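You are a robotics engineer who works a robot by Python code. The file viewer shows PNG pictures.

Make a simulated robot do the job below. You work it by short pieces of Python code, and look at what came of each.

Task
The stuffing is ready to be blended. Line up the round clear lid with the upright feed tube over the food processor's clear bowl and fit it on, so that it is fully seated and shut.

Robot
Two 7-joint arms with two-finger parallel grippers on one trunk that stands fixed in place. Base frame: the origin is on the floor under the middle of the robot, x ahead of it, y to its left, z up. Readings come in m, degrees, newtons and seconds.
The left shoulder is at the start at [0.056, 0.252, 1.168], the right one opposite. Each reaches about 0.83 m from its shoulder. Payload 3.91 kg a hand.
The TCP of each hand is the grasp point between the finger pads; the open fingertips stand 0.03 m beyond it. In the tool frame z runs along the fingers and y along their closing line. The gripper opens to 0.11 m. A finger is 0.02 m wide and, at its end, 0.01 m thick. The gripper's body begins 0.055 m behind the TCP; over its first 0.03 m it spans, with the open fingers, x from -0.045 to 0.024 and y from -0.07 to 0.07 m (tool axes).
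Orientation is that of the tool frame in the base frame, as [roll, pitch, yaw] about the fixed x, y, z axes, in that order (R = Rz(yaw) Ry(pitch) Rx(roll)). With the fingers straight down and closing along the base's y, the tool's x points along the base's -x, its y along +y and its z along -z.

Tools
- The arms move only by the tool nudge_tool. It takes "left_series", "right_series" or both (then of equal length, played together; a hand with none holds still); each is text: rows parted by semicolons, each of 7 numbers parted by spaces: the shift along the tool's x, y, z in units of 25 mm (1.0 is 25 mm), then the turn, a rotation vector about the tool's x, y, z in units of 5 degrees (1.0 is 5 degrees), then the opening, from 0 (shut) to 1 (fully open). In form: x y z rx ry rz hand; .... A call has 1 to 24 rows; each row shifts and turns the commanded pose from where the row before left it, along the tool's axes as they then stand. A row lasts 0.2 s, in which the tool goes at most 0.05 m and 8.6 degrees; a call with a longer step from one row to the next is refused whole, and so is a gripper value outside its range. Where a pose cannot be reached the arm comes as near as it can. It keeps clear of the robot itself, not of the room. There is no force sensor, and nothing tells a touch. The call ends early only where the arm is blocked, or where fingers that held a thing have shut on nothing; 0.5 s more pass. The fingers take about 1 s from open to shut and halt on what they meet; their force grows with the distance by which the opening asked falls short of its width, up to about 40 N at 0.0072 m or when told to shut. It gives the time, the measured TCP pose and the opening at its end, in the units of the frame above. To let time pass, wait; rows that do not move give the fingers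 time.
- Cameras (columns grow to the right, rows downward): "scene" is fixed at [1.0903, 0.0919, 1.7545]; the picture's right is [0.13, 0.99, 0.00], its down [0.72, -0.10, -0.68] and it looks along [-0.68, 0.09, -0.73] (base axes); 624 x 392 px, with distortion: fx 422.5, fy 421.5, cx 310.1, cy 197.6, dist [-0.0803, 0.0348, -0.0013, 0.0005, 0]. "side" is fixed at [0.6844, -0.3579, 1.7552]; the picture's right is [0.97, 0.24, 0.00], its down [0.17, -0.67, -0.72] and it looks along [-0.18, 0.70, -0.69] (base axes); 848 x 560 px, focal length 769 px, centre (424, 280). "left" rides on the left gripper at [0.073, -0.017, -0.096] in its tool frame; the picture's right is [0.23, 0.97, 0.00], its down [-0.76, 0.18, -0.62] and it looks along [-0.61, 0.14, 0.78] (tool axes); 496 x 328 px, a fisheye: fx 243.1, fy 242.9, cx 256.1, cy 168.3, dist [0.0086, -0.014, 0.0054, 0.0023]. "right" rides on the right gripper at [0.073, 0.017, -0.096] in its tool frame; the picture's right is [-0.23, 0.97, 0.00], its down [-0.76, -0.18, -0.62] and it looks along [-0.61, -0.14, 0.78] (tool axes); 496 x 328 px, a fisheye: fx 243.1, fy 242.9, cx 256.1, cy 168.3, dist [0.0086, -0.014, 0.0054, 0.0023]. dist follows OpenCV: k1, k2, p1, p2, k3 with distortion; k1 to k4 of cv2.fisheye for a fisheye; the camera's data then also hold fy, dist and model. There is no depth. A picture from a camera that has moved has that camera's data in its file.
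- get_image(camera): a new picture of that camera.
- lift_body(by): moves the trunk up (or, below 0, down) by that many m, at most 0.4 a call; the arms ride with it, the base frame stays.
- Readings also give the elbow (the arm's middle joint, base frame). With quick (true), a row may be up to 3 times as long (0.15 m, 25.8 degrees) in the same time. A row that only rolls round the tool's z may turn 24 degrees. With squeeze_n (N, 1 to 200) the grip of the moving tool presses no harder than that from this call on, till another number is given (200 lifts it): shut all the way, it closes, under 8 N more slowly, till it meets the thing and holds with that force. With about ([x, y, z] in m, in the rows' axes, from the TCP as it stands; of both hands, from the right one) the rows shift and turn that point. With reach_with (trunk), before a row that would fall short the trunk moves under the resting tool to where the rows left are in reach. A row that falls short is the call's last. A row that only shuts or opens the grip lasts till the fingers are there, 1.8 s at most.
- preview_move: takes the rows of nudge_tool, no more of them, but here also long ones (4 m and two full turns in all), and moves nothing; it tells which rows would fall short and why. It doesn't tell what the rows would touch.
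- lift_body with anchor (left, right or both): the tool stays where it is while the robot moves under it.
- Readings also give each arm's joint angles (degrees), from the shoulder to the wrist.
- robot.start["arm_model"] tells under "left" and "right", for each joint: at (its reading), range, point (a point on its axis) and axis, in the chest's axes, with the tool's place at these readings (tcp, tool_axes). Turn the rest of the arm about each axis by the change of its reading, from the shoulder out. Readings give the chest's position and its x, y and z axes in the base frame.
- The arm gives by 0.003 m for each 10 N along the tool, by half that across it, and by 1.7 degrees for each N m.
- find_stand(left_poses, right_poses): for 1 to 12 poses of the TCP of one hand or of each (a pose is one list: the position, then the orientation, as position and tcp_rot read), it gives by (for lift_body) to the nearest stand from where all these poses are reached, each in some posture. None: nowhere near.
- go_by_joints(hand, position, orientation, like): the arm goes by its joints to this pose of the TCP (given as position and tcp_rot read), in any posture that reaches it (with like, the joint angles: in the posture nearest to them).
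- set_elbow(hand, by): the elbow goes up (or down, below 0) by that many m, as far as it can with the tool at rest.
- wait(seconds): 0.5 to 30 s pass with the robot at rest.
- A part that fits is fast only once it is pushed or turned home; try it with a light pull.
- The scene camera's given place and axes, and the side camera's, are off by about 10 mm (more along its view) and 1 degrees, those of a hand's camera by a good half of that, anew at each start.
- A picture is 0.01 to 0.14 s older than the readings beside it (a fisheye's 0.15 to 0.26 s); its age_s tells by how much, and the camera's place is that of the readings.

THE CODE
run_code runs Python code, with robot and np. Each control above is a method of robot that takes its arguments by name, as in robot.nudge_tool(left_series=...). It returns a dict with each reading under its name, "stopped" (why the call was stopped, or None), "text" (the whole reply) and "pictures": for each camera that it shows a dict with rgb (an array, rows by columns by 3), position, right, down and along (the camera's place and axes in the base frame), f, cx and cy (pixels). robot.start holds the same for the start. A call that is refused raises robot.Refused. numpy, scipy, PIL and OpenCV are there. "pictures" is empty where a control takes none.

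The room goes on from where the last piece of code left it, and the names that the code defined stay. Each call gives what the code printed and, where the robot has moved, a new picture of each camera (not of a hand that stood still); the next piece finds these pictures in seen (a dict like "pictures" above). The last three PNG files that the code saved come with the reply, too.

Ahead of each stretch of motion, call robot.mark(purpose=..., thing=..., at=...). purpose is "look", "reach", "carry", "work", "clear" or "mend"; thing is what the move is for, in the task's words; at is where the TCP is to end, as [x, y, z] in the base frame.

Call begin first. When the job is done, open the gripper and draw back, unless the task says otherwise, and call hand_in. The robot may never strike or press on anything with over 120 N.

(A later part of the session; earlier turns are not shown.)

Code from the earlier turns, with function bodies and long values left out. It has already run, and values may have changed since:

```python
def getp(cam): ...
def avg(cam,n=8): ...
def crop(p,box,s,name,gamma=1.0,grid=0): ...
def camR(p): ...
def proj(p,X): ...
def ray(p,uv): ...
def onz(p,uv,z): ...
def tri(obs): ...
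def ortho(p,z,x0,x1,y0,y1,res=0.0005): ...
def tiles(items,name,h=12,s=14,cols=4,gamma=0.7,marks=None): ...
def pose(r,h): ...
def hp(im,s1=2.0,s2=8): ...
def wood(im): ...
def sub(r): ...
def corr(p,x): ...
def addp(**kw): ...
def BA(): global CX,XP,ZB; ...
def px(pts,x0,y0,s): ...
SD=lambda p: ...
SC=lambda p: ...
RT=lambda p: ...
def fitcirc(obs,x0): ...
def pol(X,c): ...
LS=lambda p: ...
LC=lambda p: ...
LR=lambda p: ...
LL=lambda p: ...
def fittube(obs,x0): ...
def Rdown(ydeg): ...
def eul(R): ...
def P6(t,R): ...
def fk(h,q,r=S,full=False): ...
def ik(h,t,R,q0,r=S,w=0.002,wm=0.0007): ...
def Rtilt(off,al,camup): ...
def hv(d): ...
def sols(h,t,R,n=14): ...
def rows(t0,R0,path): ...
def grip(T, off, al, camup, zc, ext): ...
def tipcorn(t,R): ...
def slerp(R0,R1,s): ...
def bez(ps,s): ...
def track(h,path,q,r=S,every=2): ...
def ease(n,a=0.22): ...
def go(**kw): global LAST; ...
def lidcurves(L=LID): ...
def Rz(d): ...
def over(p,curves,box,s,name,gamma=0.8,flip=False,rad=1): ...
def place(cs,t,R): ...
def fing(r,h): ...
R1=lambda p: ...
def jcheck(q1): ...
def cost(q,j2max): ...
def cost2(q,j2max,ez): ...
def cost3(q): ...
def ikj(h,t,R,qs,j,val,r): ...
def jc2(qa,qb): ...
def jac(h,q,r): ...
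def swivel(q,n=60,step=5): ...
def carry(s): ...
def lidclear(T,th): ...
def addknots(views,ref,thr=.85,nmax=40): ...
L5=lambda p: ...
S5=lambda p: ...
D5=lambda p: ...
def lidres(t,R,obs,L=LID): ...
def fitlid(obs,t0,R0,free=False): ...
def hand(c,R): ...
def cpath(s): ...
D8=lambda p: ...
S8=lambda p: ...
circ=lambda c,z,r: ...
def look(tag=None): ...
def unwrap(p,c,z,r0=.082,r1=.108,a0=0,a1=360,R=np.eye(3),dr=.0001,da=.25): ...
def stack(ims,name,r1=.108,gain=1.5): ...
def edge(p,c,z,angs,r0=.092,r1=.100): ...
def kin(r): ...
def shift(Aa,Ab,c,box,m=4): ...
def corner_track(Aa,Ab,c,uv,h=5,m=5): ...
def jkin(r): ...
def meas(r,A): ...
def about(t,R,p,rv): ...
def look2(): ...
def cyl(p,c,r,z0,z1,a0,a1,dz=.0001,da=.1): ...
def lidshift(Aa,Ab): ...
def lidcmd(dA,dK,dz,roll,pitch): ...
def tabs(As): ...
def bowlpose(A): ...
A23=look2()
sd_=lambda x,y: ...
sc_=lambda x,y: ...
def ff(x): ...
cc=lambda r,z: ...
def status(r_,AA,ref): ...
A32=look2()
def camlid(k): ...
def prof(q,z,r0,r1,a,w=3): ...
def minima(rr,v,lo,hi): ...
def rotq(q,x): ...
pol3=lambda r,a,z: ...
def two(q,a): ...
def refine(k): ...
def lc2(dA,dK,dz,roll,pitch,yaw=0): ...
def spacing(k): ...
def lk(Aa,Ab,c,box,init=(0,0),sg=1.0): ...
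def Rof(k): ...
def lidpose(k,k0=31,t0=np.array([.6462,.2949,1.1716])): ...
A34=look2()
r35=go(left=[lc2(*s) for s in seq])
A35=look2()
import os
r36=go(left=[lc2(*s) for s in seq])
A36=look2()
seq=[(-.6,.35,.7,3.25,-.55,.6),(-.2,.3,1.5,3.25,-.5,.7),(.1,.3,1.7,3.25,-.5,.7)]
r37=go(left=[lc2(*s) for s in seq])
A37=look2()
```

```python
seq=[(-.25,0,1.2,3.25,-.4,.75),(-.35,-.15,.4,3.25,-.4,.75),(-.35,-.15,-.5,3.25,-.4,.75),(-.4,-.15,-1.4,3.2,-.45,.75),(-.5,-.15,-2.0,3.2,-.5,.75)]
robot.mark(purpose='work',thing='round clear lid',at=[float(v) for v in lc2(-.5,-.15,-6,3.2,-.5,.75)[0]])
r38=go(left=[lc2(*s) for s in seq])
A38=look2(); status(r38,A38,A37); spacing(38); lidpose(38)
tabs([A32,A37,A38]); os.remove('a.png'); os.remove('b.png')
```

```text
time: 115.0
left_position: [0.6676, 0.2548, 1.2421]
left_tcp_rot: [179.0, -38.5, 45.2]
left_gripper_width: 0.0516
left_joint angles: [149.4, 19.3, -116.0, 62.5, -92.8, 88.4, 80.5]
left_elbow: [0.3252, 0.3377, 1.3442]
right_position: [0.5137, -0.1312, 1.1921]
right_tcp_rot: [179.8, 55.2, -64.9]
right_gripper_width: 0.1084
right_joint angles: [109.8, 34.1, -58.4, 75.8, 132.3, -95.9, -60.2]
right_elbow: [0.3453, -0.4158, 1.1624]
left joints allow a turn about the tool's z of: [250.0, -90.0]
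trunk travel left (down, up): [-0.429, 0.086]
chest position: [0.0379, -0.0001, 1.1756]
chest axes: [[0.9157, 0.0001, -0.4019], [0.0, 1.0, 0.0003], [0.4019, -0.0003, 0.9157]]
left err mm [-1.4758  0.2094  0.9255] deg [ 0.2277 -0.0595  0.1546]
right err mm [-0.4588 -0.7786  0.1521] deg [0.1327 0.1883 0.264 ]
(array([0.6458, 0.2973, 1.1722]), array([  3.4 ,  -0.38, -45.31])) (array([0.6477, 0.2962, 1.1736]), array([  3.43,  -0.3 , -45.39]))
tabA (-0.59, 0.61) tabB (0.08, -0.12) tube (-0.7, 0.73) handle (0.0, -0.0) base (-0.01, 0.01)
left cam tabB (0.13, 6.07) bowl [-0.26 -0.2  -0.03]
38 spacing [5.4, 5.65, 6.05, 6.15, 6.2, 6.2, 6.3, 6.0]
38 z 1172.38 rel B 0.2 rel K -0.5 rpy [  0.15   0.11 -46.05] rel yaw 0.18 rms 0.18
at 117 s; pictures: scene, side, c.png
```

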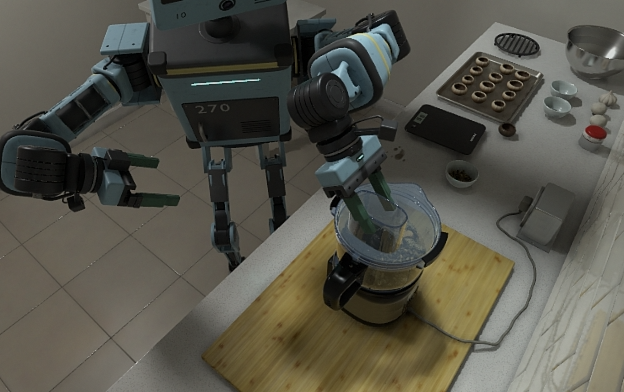

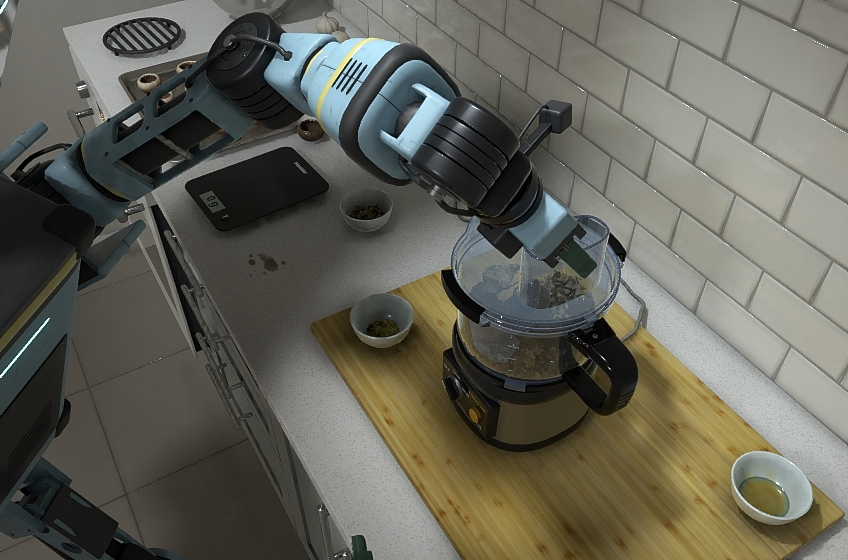

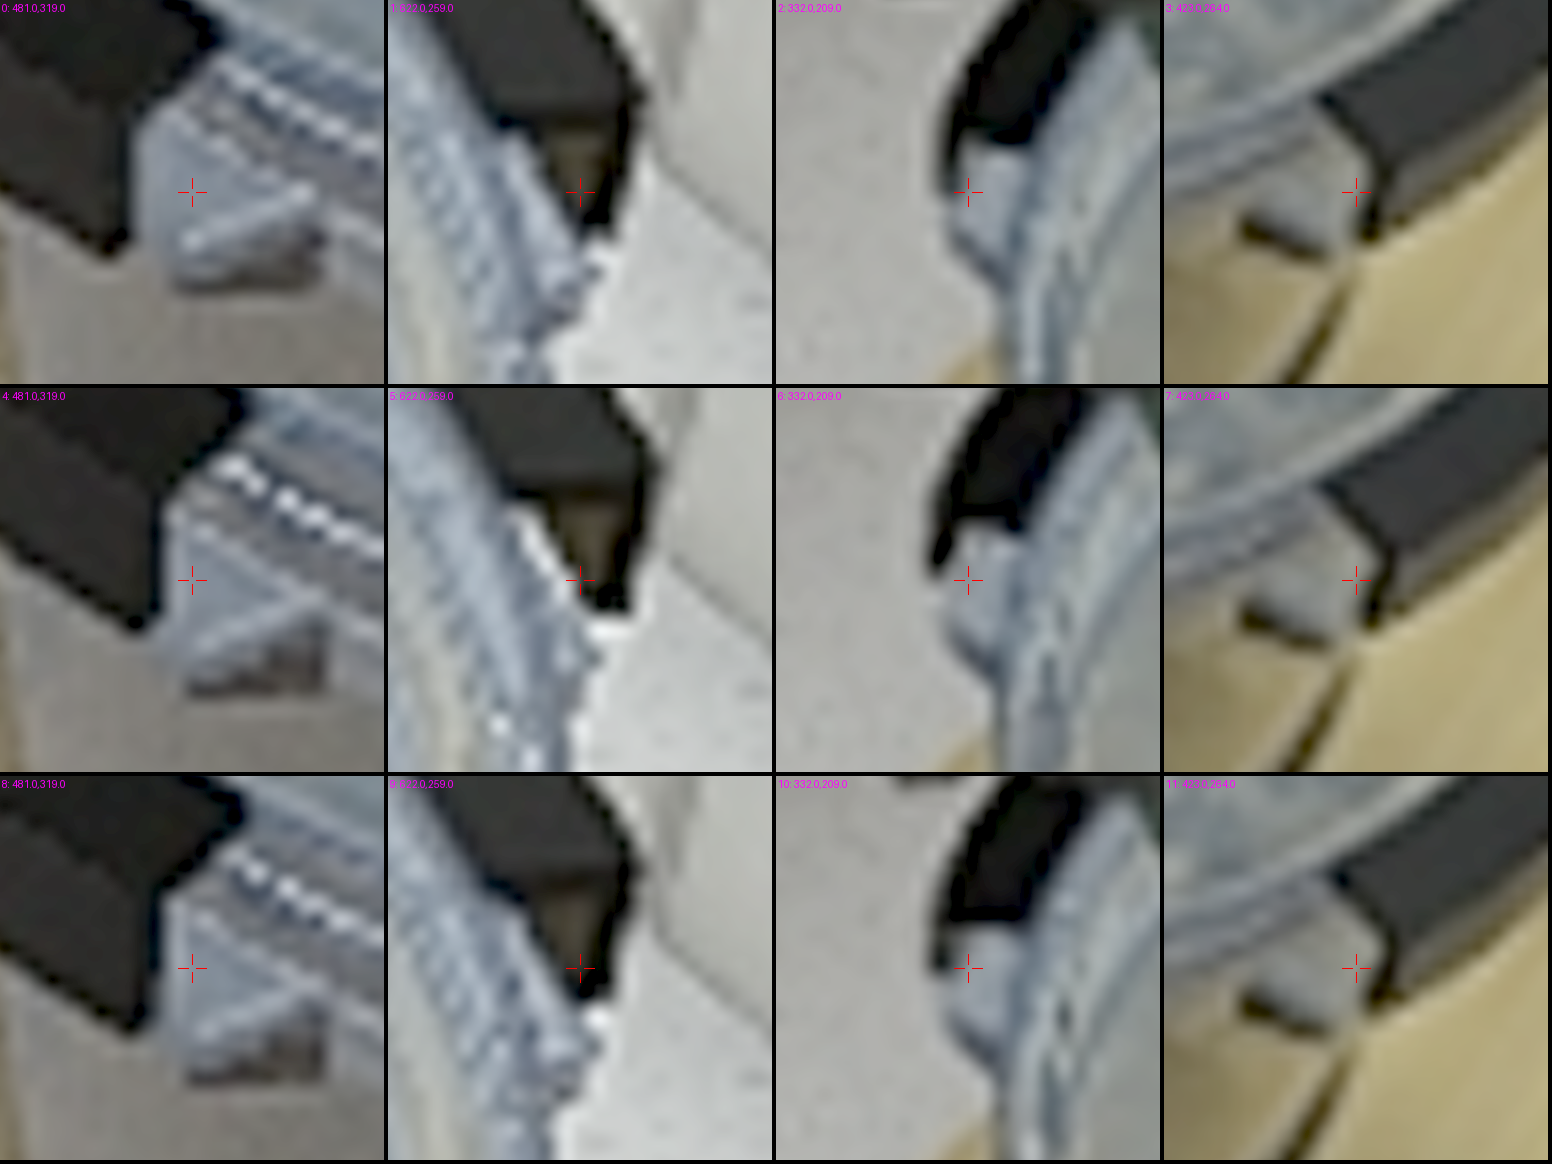

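```python
seq=[(-.6,0,-.3,3.2,-.45,.7),(-.9,.2,1.0,3.15,-.45,.7),(-.95,.2,1.0,3.15,-.45,.7),(-.95,.2,.2,3.15,-.45,.7),(-.95,.2,-.6,3.15,-.45,.7),(-1.0,.2,-1.4,3.1,-.5,.7)]
r39=go(left=[lc2(*s) for s in seq])
A39=look2(); status(r39,A39,A38); spacing(39); lidpose(39)
tabs([A36,A38,A39]); os.remove('a.png'); os.remove('b.png')
```

```text
time: 120.7
left_position: [0.6692, 0.254, 1.2425]
left_tcp_rot: [179.1, -38.5, 45.3]
left_gripper_width: 0.0516
left_joint angles: [149.2, 19.0, -115.9, 61.9, -92.7, 88.5, 80.3]
left_elbow: [0.327, 0.3336, 1.3462]
right_position: [0.5132, -0.1298, 1.1918]
right_tcp_rot: [179.8, 55.2, -64.9]
right_gripper_width: 0.1084
right_joint angles: [109.9, 34.1, -58.4, 75.8, 132.3, -95.9, -60.2]
right_elbow: [0.3452, -0.4154, 1.166]
left joints allow a turn about the tool's z of: [250.0, -90.0]
trunk travel left (down, up): [-0.429, 0.086]
chest position: [0.0377, 0.0001, 1.1757]
chest axes: [[0.9158, 0.0001, -0.4017], [0.0, 1.0, 0.0001], [0.4017, -0.0001, 0.9158]]
left err mm [-0.5458 -0.774   0.7024] deg [ 0.3533 -0.0749  0.367 ]
right err mm [-0.9588  0.6214 -0.1479] deg [0.1327 0.1883 0.264 ]
(array([0.6472, 0.2965, 1.1727]), array([  3.4 ,  -0.3 , -45.15])) (array([0.6485, 0.2952, 1.1734]), array([  3.27,  -0.27, -45.3 ]))
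tabA (0.3, -0.4) tabB (0.08, 0.09) tube (0.43, -0.14) handle (0.01, -0.01) base (-0.01, 0.01)
left cam tabB (0.12, 6.09) bowl [-0.31 -0.18 -0.02]
39 spacing [5.55, 5.7, 6.2, 6.2, 6.25, 6.1, 6.15, 5.95]
39 z 1172.7 rel B 0.49 rel K 0.03 rpy [  0.06   0.17 -45.92] rel yaw 0.29 rms 0.16
at 122 s; pictures: scene, side, c.png
```

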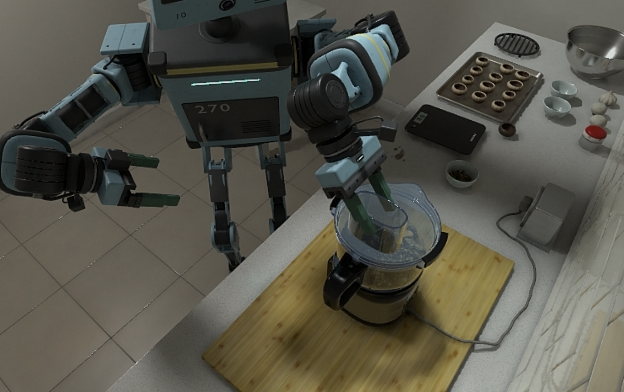

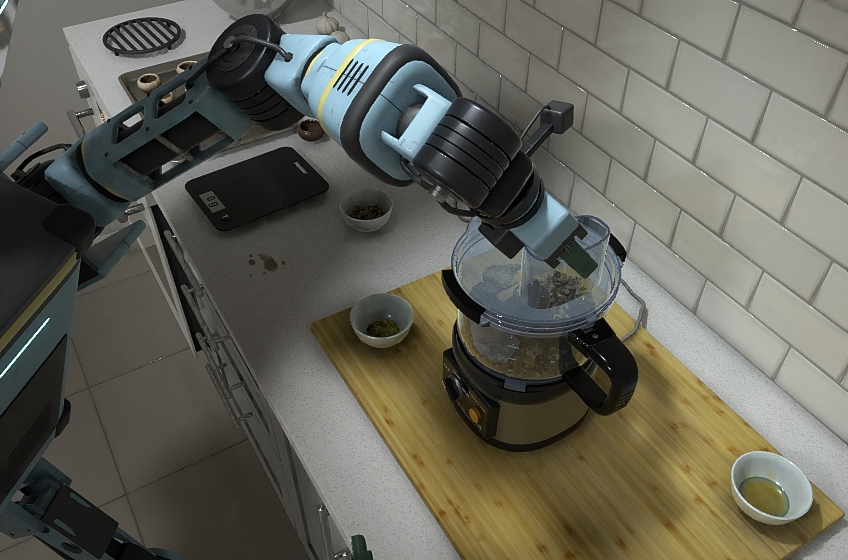

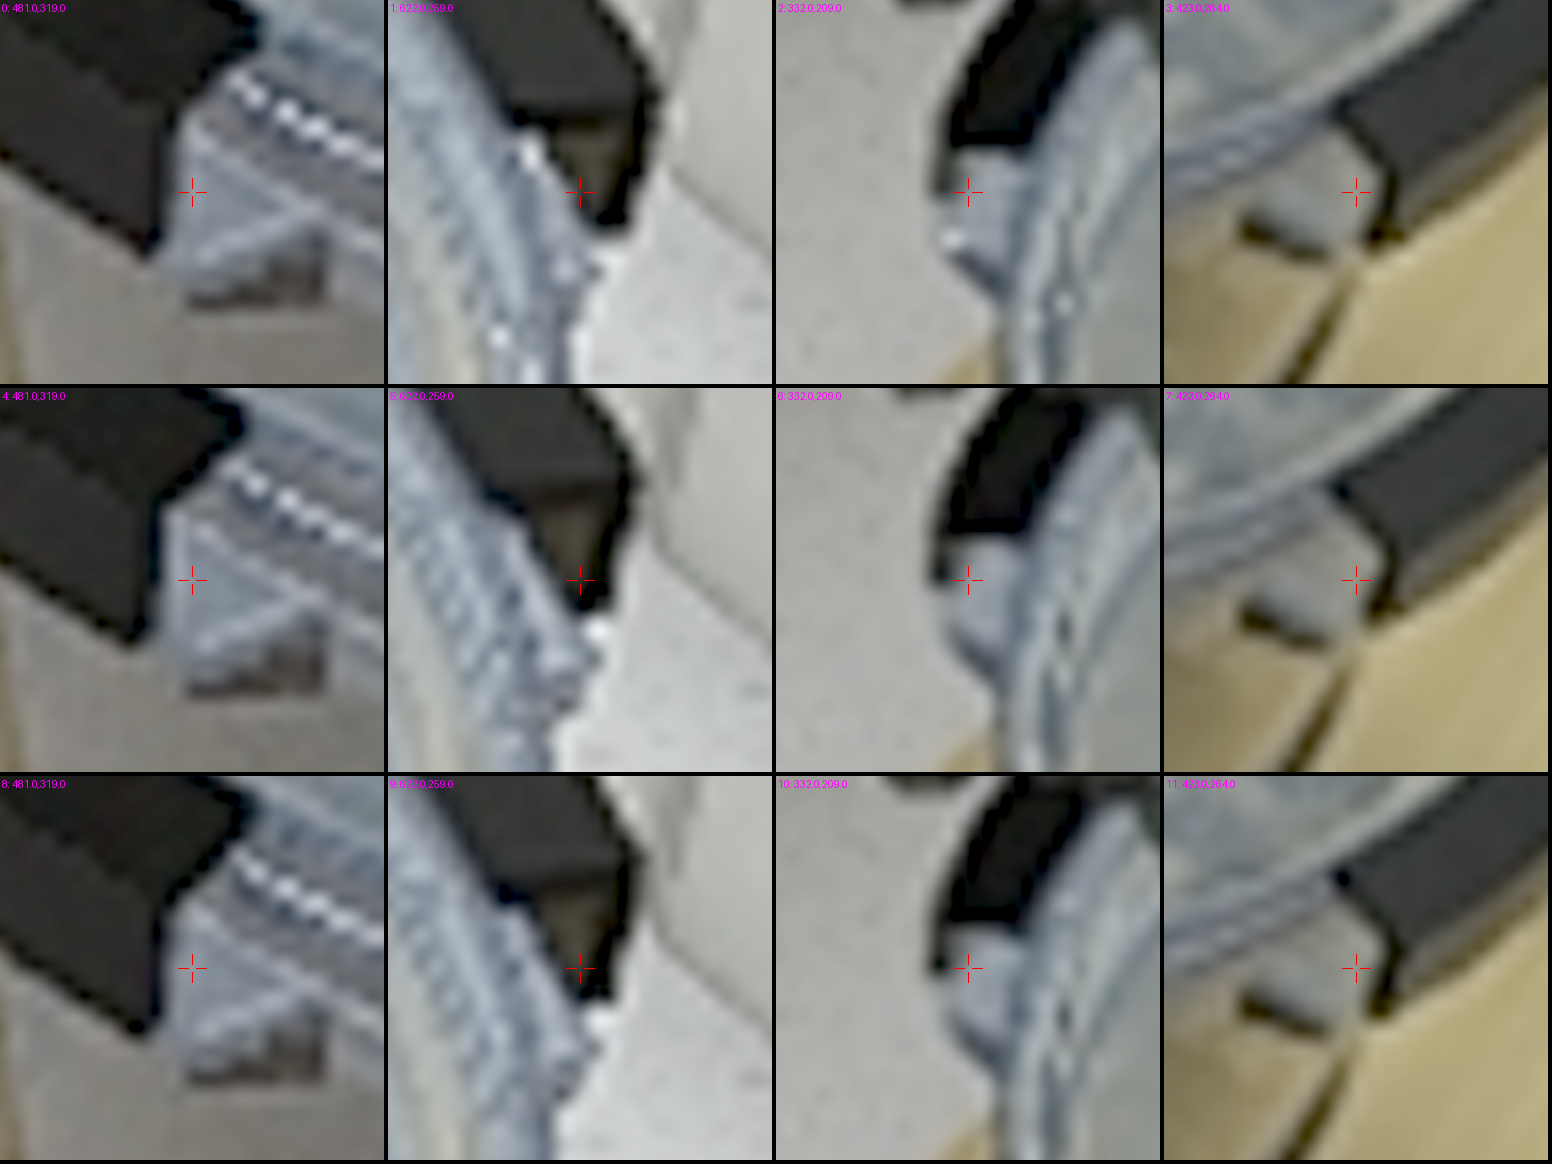

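```python
def press(F): return lc2(-.95-.072*F,.2,-.9-.258*F,3.15-.008*F,-.45-.015*F,.7)
robot.mark(purpose='work',thing='round clear lid',at=[float(v) for v in lc2(-1,.2,-5.5,3.2,-.5,.7)[0]])
r40=go(left=[press(F) for F in (6,12,19,27,35)])
A40=look2(); status(r40,A40,A39); spacing(40); lidpose(40)
tabs([A23,A39,A40]); os.remove('b.png')
```

```text
time: 124.1
left_position: [0.6704, 0.2541, 1.2409]
left_tcp_rot: [179.7, -38.5, 44.8]
left_gripper_width: 0.0516
left_joint angles: [149.0, 18.9, -115.9, 61.4, -92.8, 88.7, 79.8]
left_elbow: [0.3292, 0.3339, 1.3409]
right_position: [0.5145, -0.1306, 1.1929]
right_tcp_rot: [179.8, 55.2, -64.9]
right_gripper_width: 0.1084
right_joint angles: [109.8, 34.1, -58.4, 75.8, 132.3, -95.9, -60.3]
right_elbow: [0.3462, -0.4159, 1.1625]
left joints allow a turn about the tool's z of: [250.0, -90.0]
trunk travel left (down, up): [-0.429, 0.086]
chest position: [0.0368, -0.0013, 1.1754]
chest axes: [[0.916, 0.0004, -0.4012], [0.0, 1.0, 0.0009], [0.4012, -0.0009, 0.916]]
left err mm [-0.852  -3.1276  7.2166] deg [1.1855 0.4257 0.253 ]
right err mm [ 0.3412 -0.1786  0.9521] deg [0.1327 0.1883 0.264 ]
(array([0.6481, 0.297 , 1.1715]), array([  3.4 ,   0.17, -45.28])) (array([0.6489, 0.2972, 1.1732]), array([  3.24,   0.1 , -45.24]))
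tabA (-0.04, -0.04) tabB (0.03, -0.01) tube (-0.21, 0.23) handle (-0.01, -0.01) base (-0.01, 0.01)
left cam tabB (0.14, 6.09) bowl [-0.35 -0.15 -0.03]
40 spacing [5.55, 5.5, 6.1, 6.35, 6.55, 6.45, 6.55, 6.3]
40 z 1172.47 rel B 0.52 rel K -0.09 rpy [  0.05   0.59 -45.96] rel yaw 0.27 rms 0.17
at 126 s; pictures: scene, side, a.png, c.png
```

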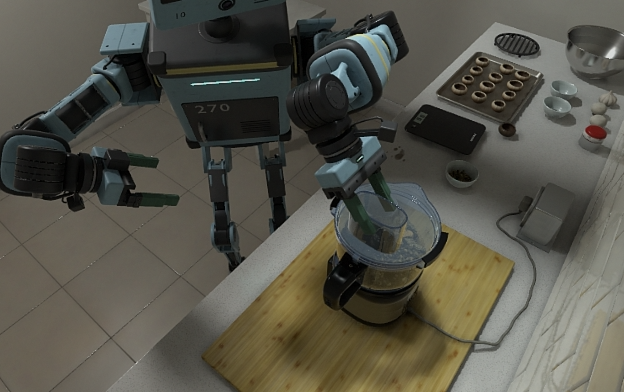

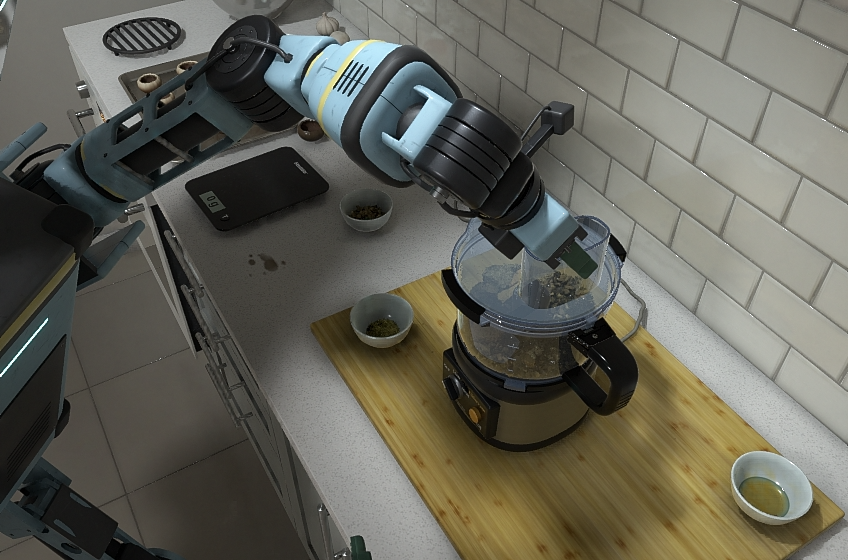

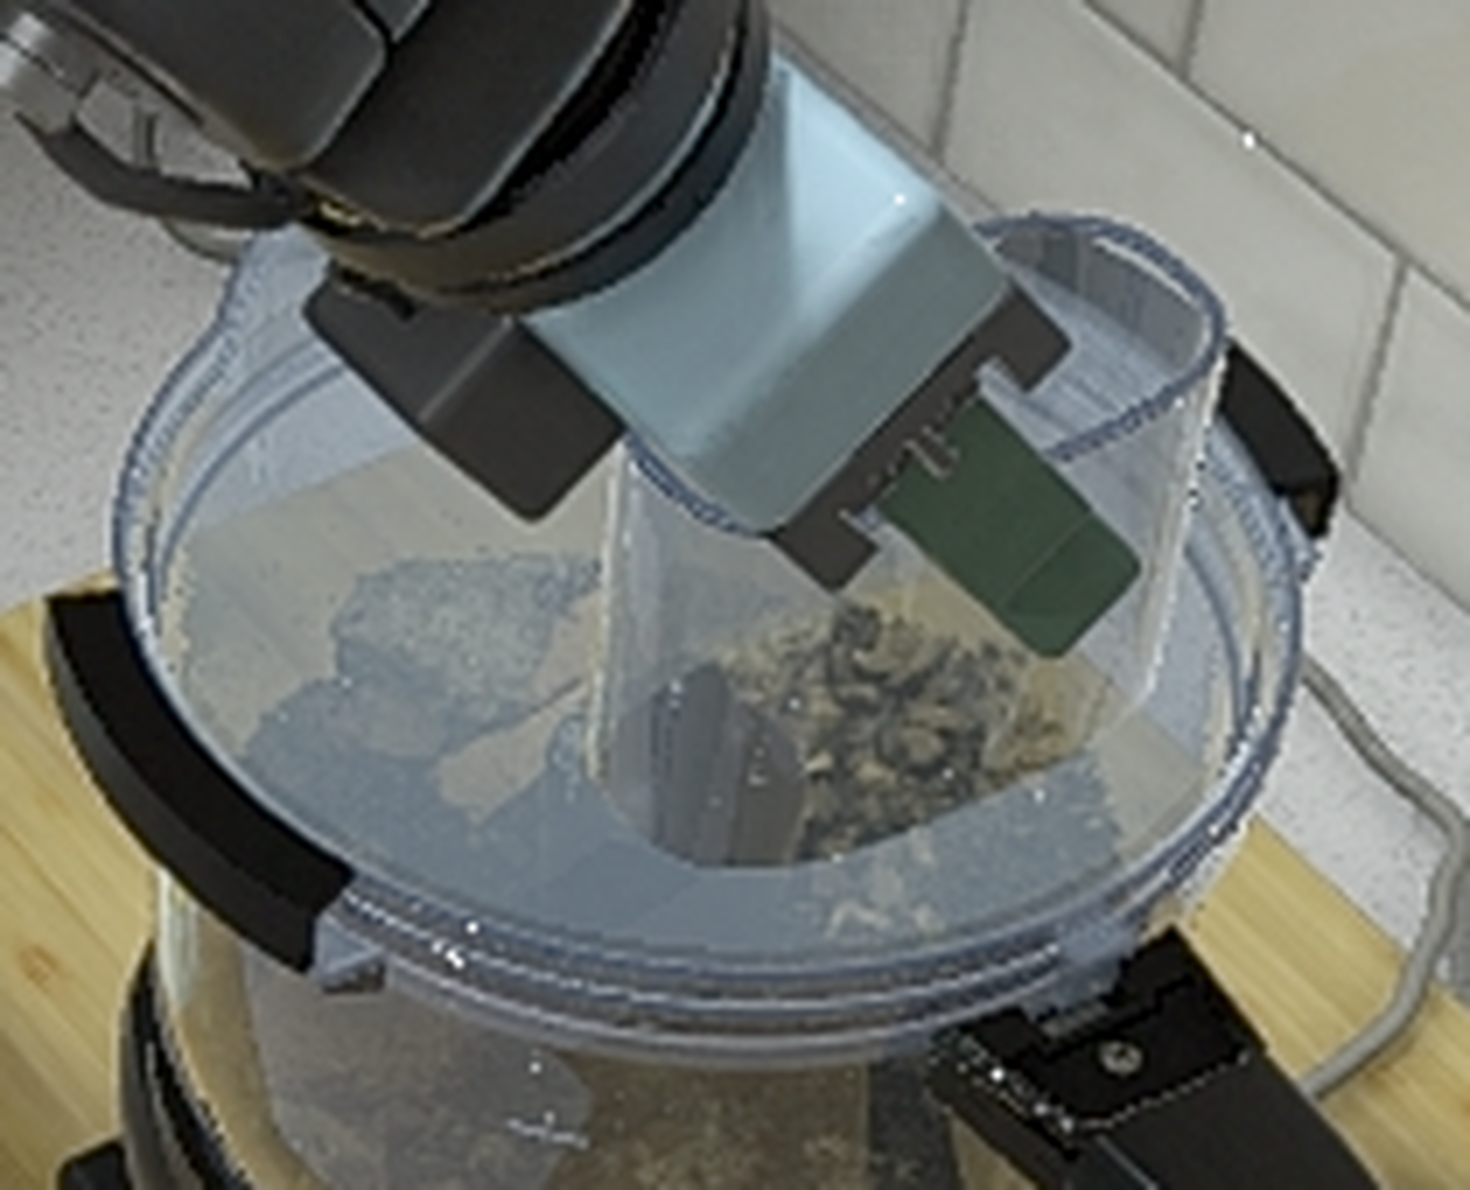

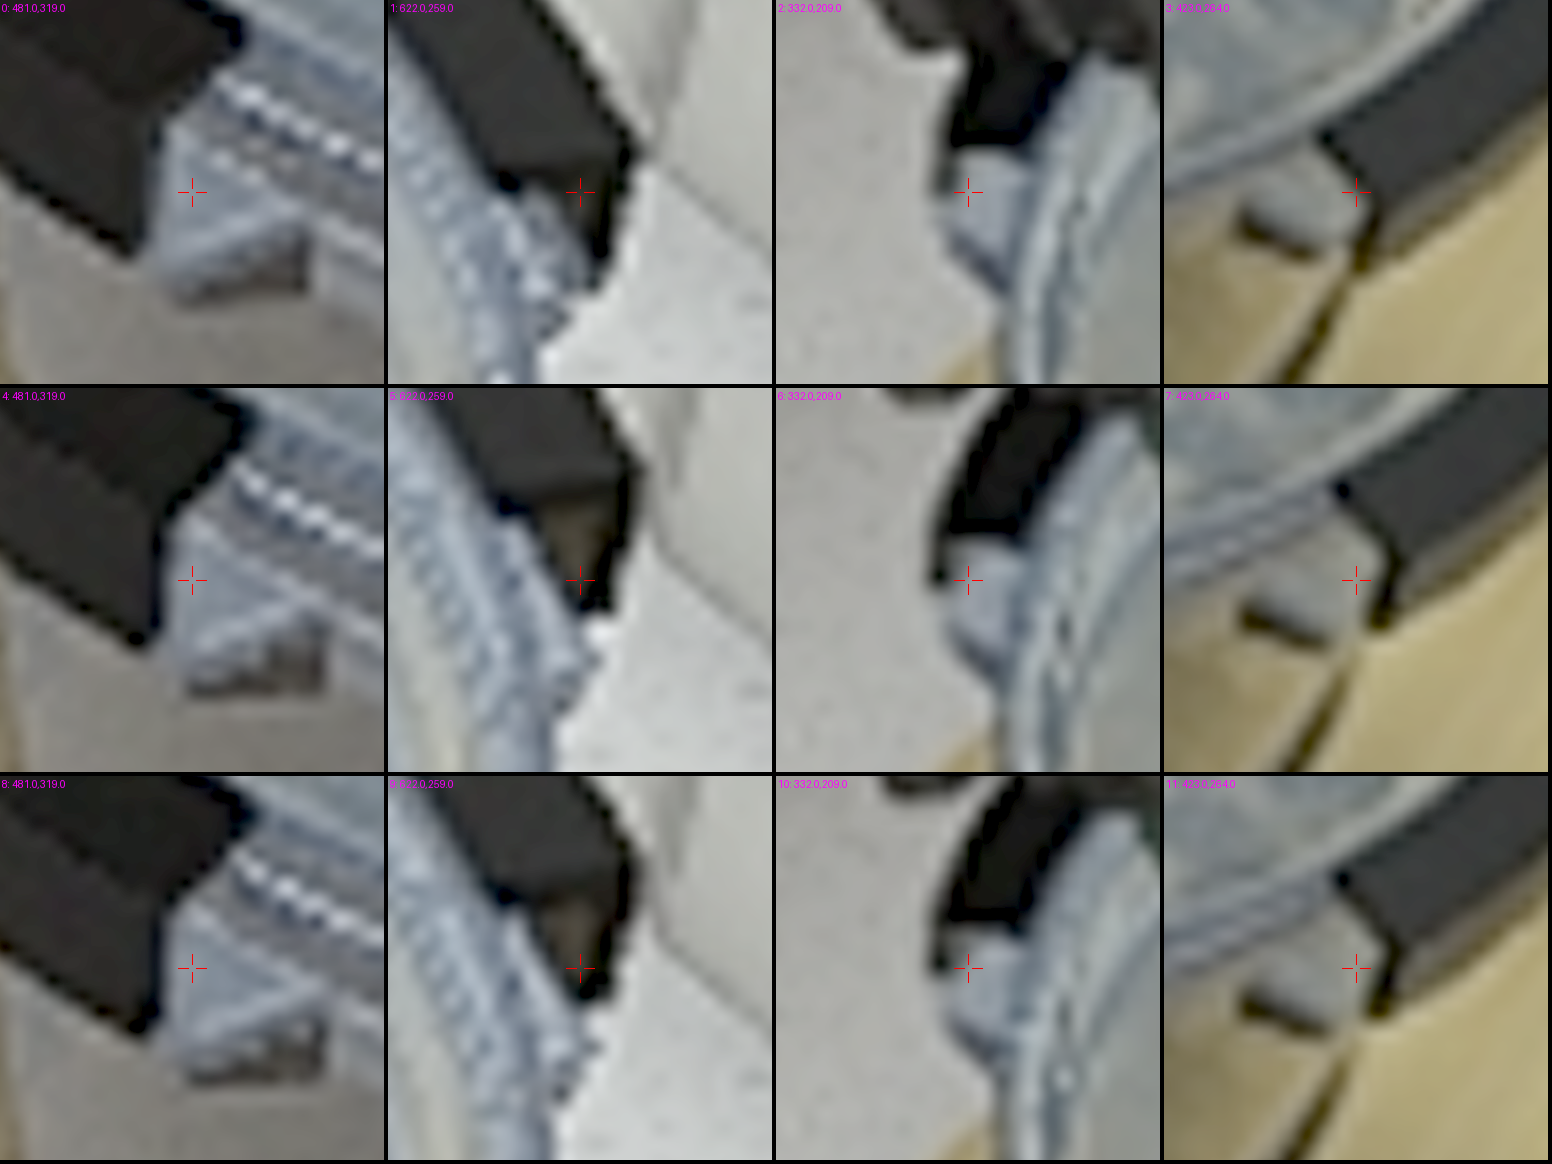

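```python
r41=go(left=[press(F) for F in (44,52,60,67,74,80)])
A41=look2(); status(r41,A41,A40); spacing(41); lidpose(41)
tabs([A39,A40,A41]); os.remove('b.png')
```

```text
time: 129.7
left_position: [0.6699, 0.2544, 1.2404]
left_tcp_rot: [178.9, -38.9, 45.3]
left_gripper_width: 0.0521
left_joint angles: [148.9, 19.4, -115.8, 62.3, -93.5, 88.1, 80.7]
left_elbow: [0.3277, 0.3392, 1.3431]
right_position: [0.5113, -0.1317, 1.1923]
right_tcp_rot: [-180.0, 55.2, -64.8]
right_gripper_width: 0.1084
right_joint angles: [109.8, 34.1, -58.4, 75.8, 132.3, -95.9, -60.3]
right_elbow: [0.3462, -0.4159, 1.1625]
left joints allow a turn about the tool's z of: [250.0, -90.0]
trunk travel left (down, up): [-0.429, 0.086]
chest position: [0.0345, -0.0035, 1.1751]
chest axes: [[0.9166, 0.0008, -0.3999], [0.0, 1.0, 0.0019], [0.3999, -0.0017, 0.9166]]
left err mm [-3.3325 -6.1652 17.7406] deg [ 1.7588 -0.0807  0.2835]
right err mm [-2.8588 -1.2786  0.3521] deg [0.1811 0.0848 0.2   ]
(array([0.6485, 0.2971, 1.1706]), array([  3.8 ,  -0.45, -45.28])) (array([0.6507, 0.2979, 1.171 ]), array([  3.71,  -0.51, -45.22]))
tabA (-0.15, 0.02) tabB (0.11, -0.05) tube (-0.11, 0.02) handle (-0.13, 0.04) base (-0.02, 0.01)
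left cam tabB (-0.64, 6.69) bowl [-0.47 -0.02 -0.15]
41 spacing [5.5, 5.75, 6.3, 6.6, 6.75, 6.85, 6.55, 6.45]
41 z 1172.21 rel B 0.48 rel K -0.26 rpy [  0.2   -0.03 -45.95] rel yaw 0.4 rms 0.36
at 131 s; pictures: scene, side, a.png, c.png
```

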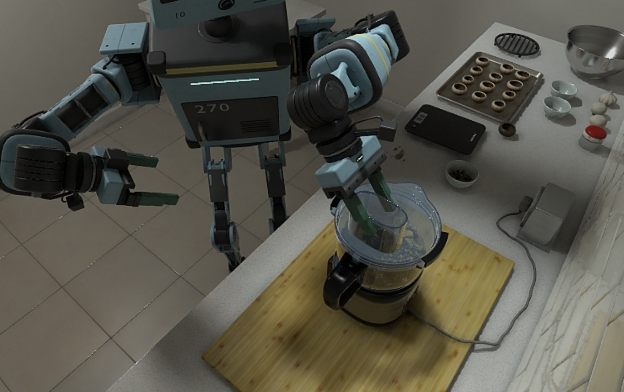

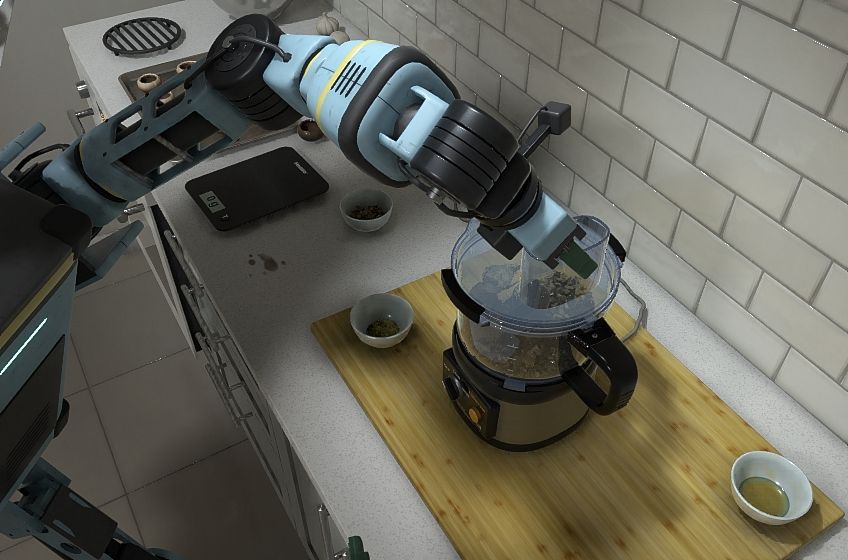

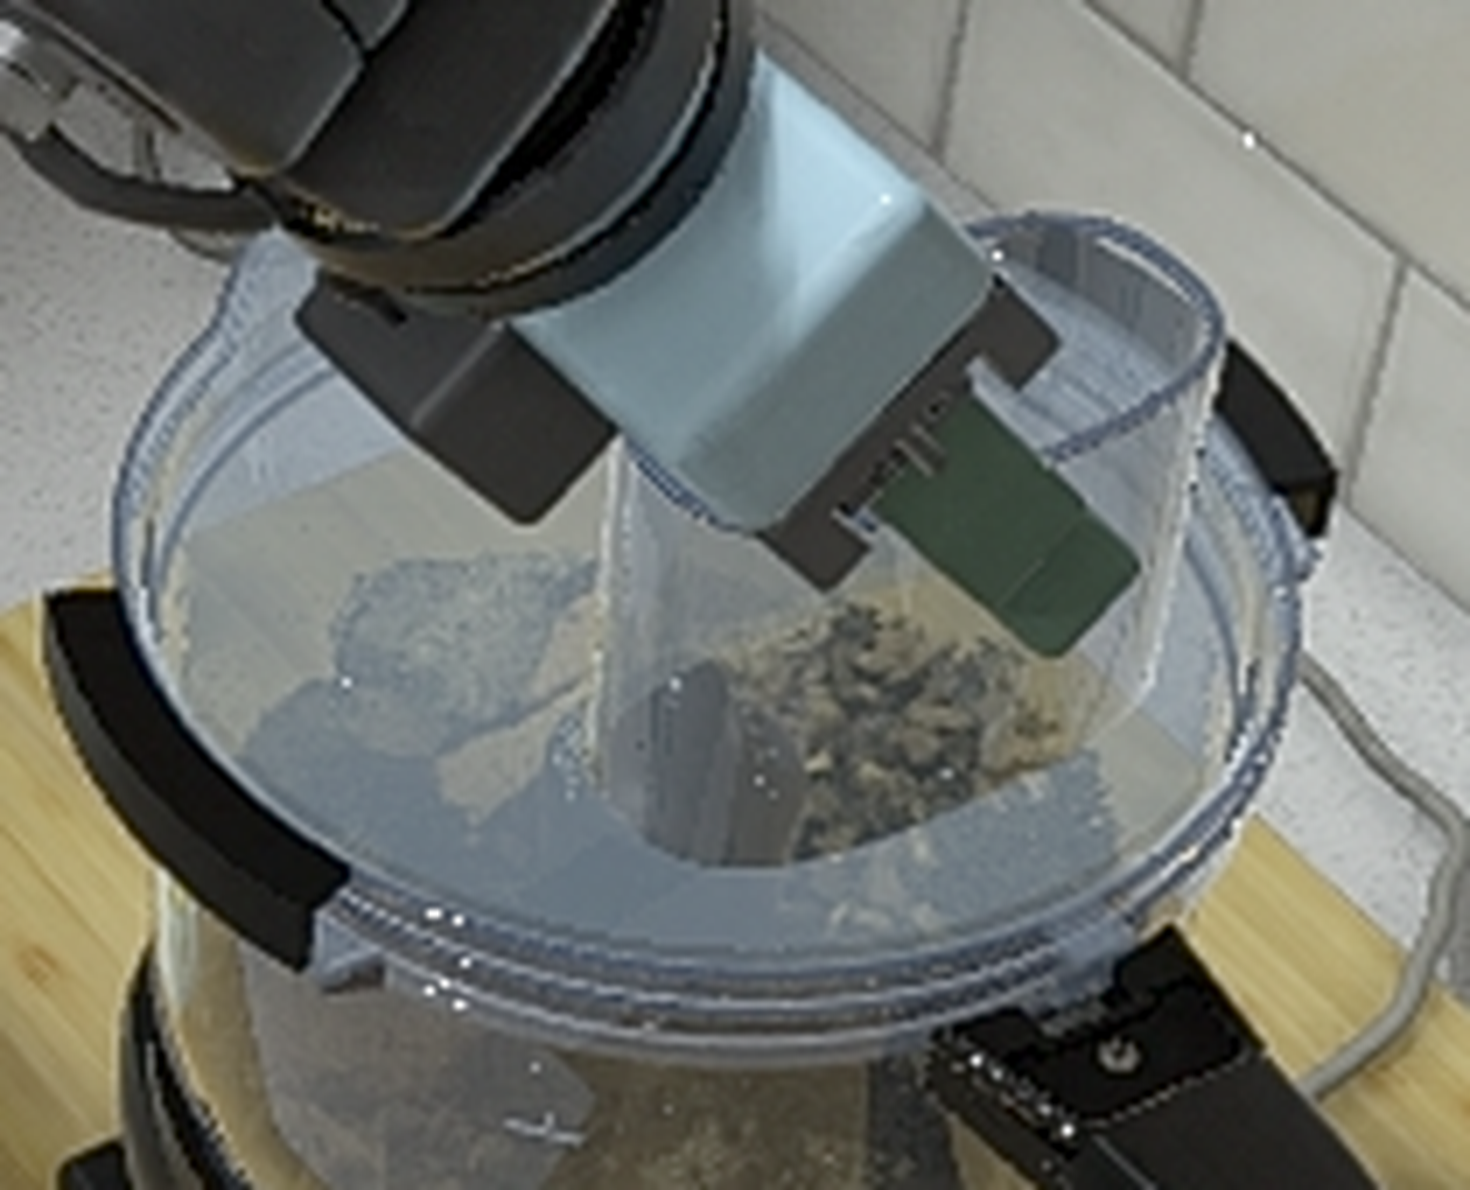

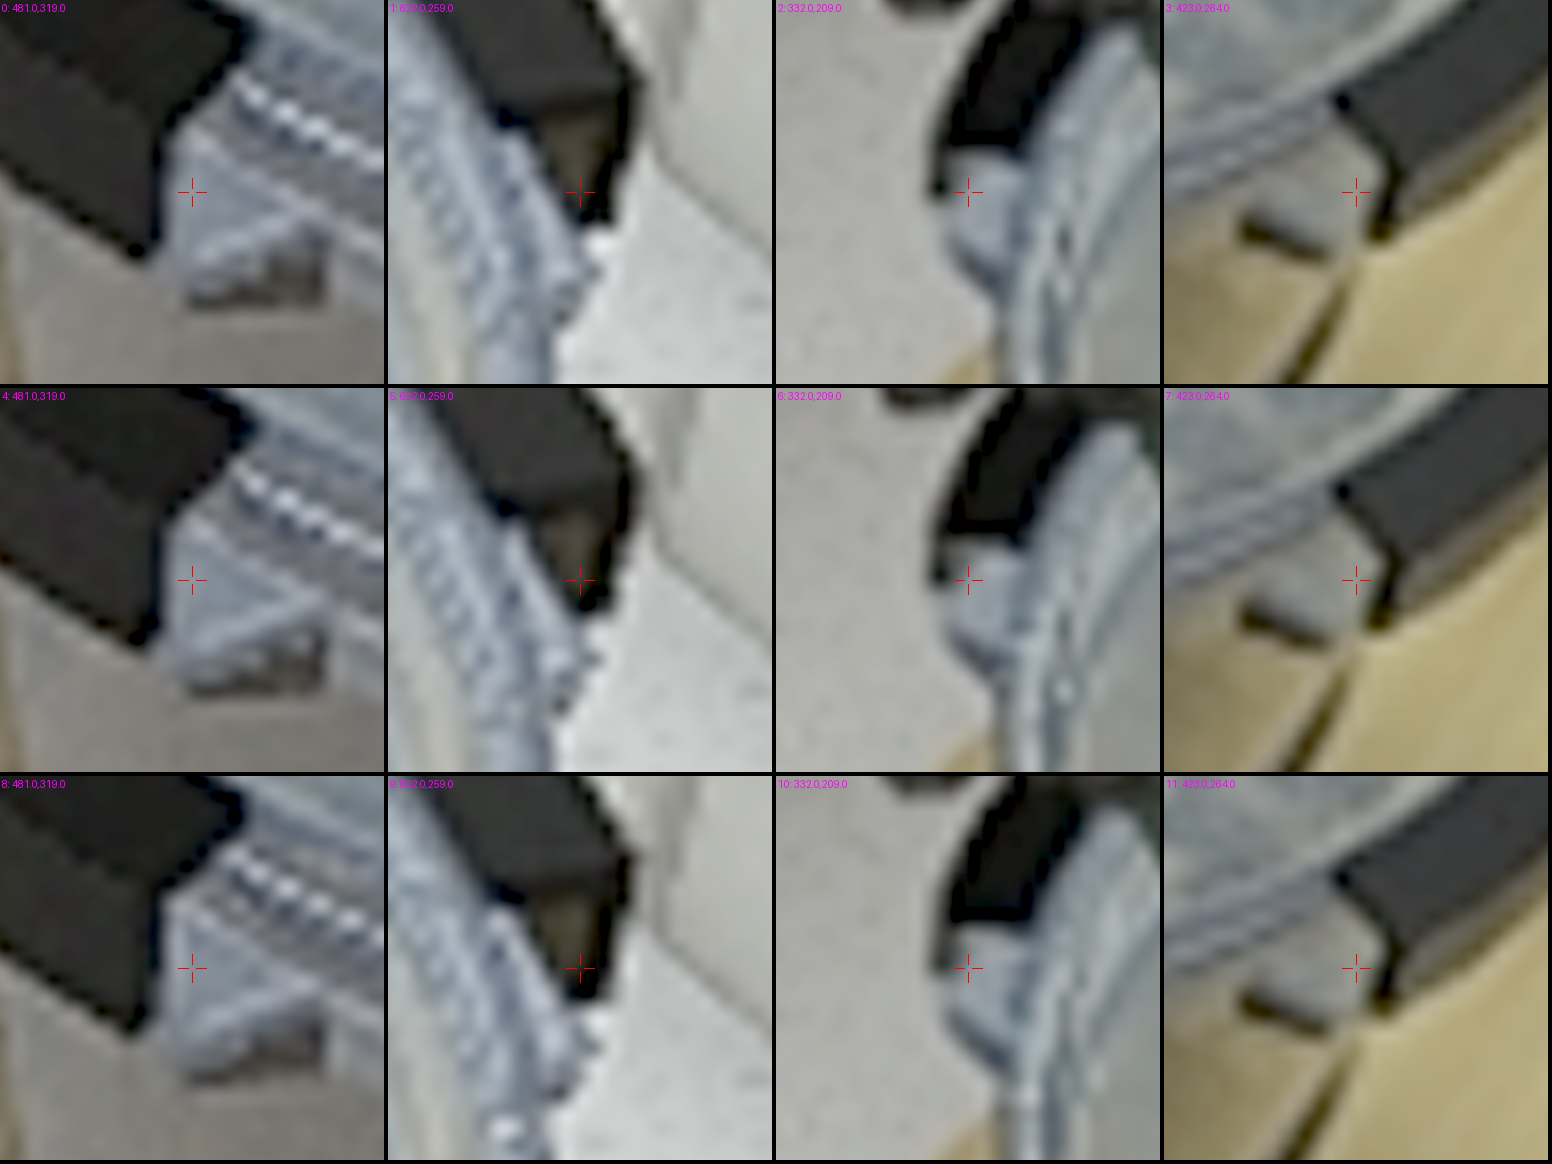

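```python
seq=[press(55),press(30),press(10),lc2(-1,.3,-1.0,3.3,-.7,.6),lc2(-1,.8,.6,3.4,-.8,.55),lc2(-1,1.5,1.3,3.4,-.85,.5),lc2(-1,2.2,1.4,3.4,-.85,.5)]
robot.mark(purpose='mend',thing='round clear lid',at=[float(v) for v in seq[-1][0]])
r42=go(left=seq)
A42=look2(); status(r42,A42,A39); spacing(42); lidpose(42)
print('spout in hand cam',[shift(A39,AA,'left',(64,95,90,150),8) for AA in (A40,A41,A42)])
tabs([A39,A41,A42]); os.remove('b.png')
```

```text
time: 133.2
left_position: [0.6693, 0.2535, 1.2448]
left_tcp_rot: [178.5, -38.4, 45.4]
left_gripper_width: 0.0517
left_joint angles: [149.3, 19.3, -115.3, 62.0, -93.0, 88.5, 80.3]
left_elbow: [0.3244, 0.335, 1.3452]
right_position: [0.5128, -0.1291, 1.1935]
right_tcp_rot: [179.9, 55.1, -64.8]
right_gripper_width: 0.1084
right_joint angles: [110.0, 34.0, -58.3, 75.9, 132.3, -96.0, -60.1]
right_elbow: [0.3467, -0.4152, 1.1634]
left joints allow a turn about the tool's z of: [250.0, -90.0]
trunk travel left (down, up): [-0.429, 0.086]
chest position: [0.0377, 0.0007, 1.1753]
chest axes: [[0.9155, -0.0001, -0.4022], [0.0, 1.0, -0.0003], [0.4022, 0.0002, 0.9155]]
left err mm [-1.0288  0.1792  0.0041] deg [-0.0101  0.1208  0.303 ]
right err mm [-1.3588  1.3214  1.5521] deg [0.0663 0.0943 0.282 ]
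(array([0.6478, 0.2956, 1.1746]), array([  3.31,  -0.77, -45.42])) (array([0.6489, 0.295 , 1.1764]), array([  3.33,  -0.83, -45.44]))
tabA (0.02, -1.89) tabB (0.19, -0.77) tube (0.3, -2.01) handle (-0.41, 0.19) base (-0.02, 0.01)
left cam tabB (-0.87, 6.07) bowl [-0.53 -0.04 -0.21]
42 spacing [6.85, 6.85, 6.9, 6.95, 6.85, 7.05, 6.8, 6.7]
42 z 1175.01 rel B 0.42 rel K 0.68 rpy [  0.06  -0.35 -46.13] rel yaw 0.28 rms 0.3
spout in hand cam [(0.06, 0.06), (-2.18, 0.1), (-1.77, 0.71)]
at 135 s; pictures: scene, left, side, a.png, c.png
```

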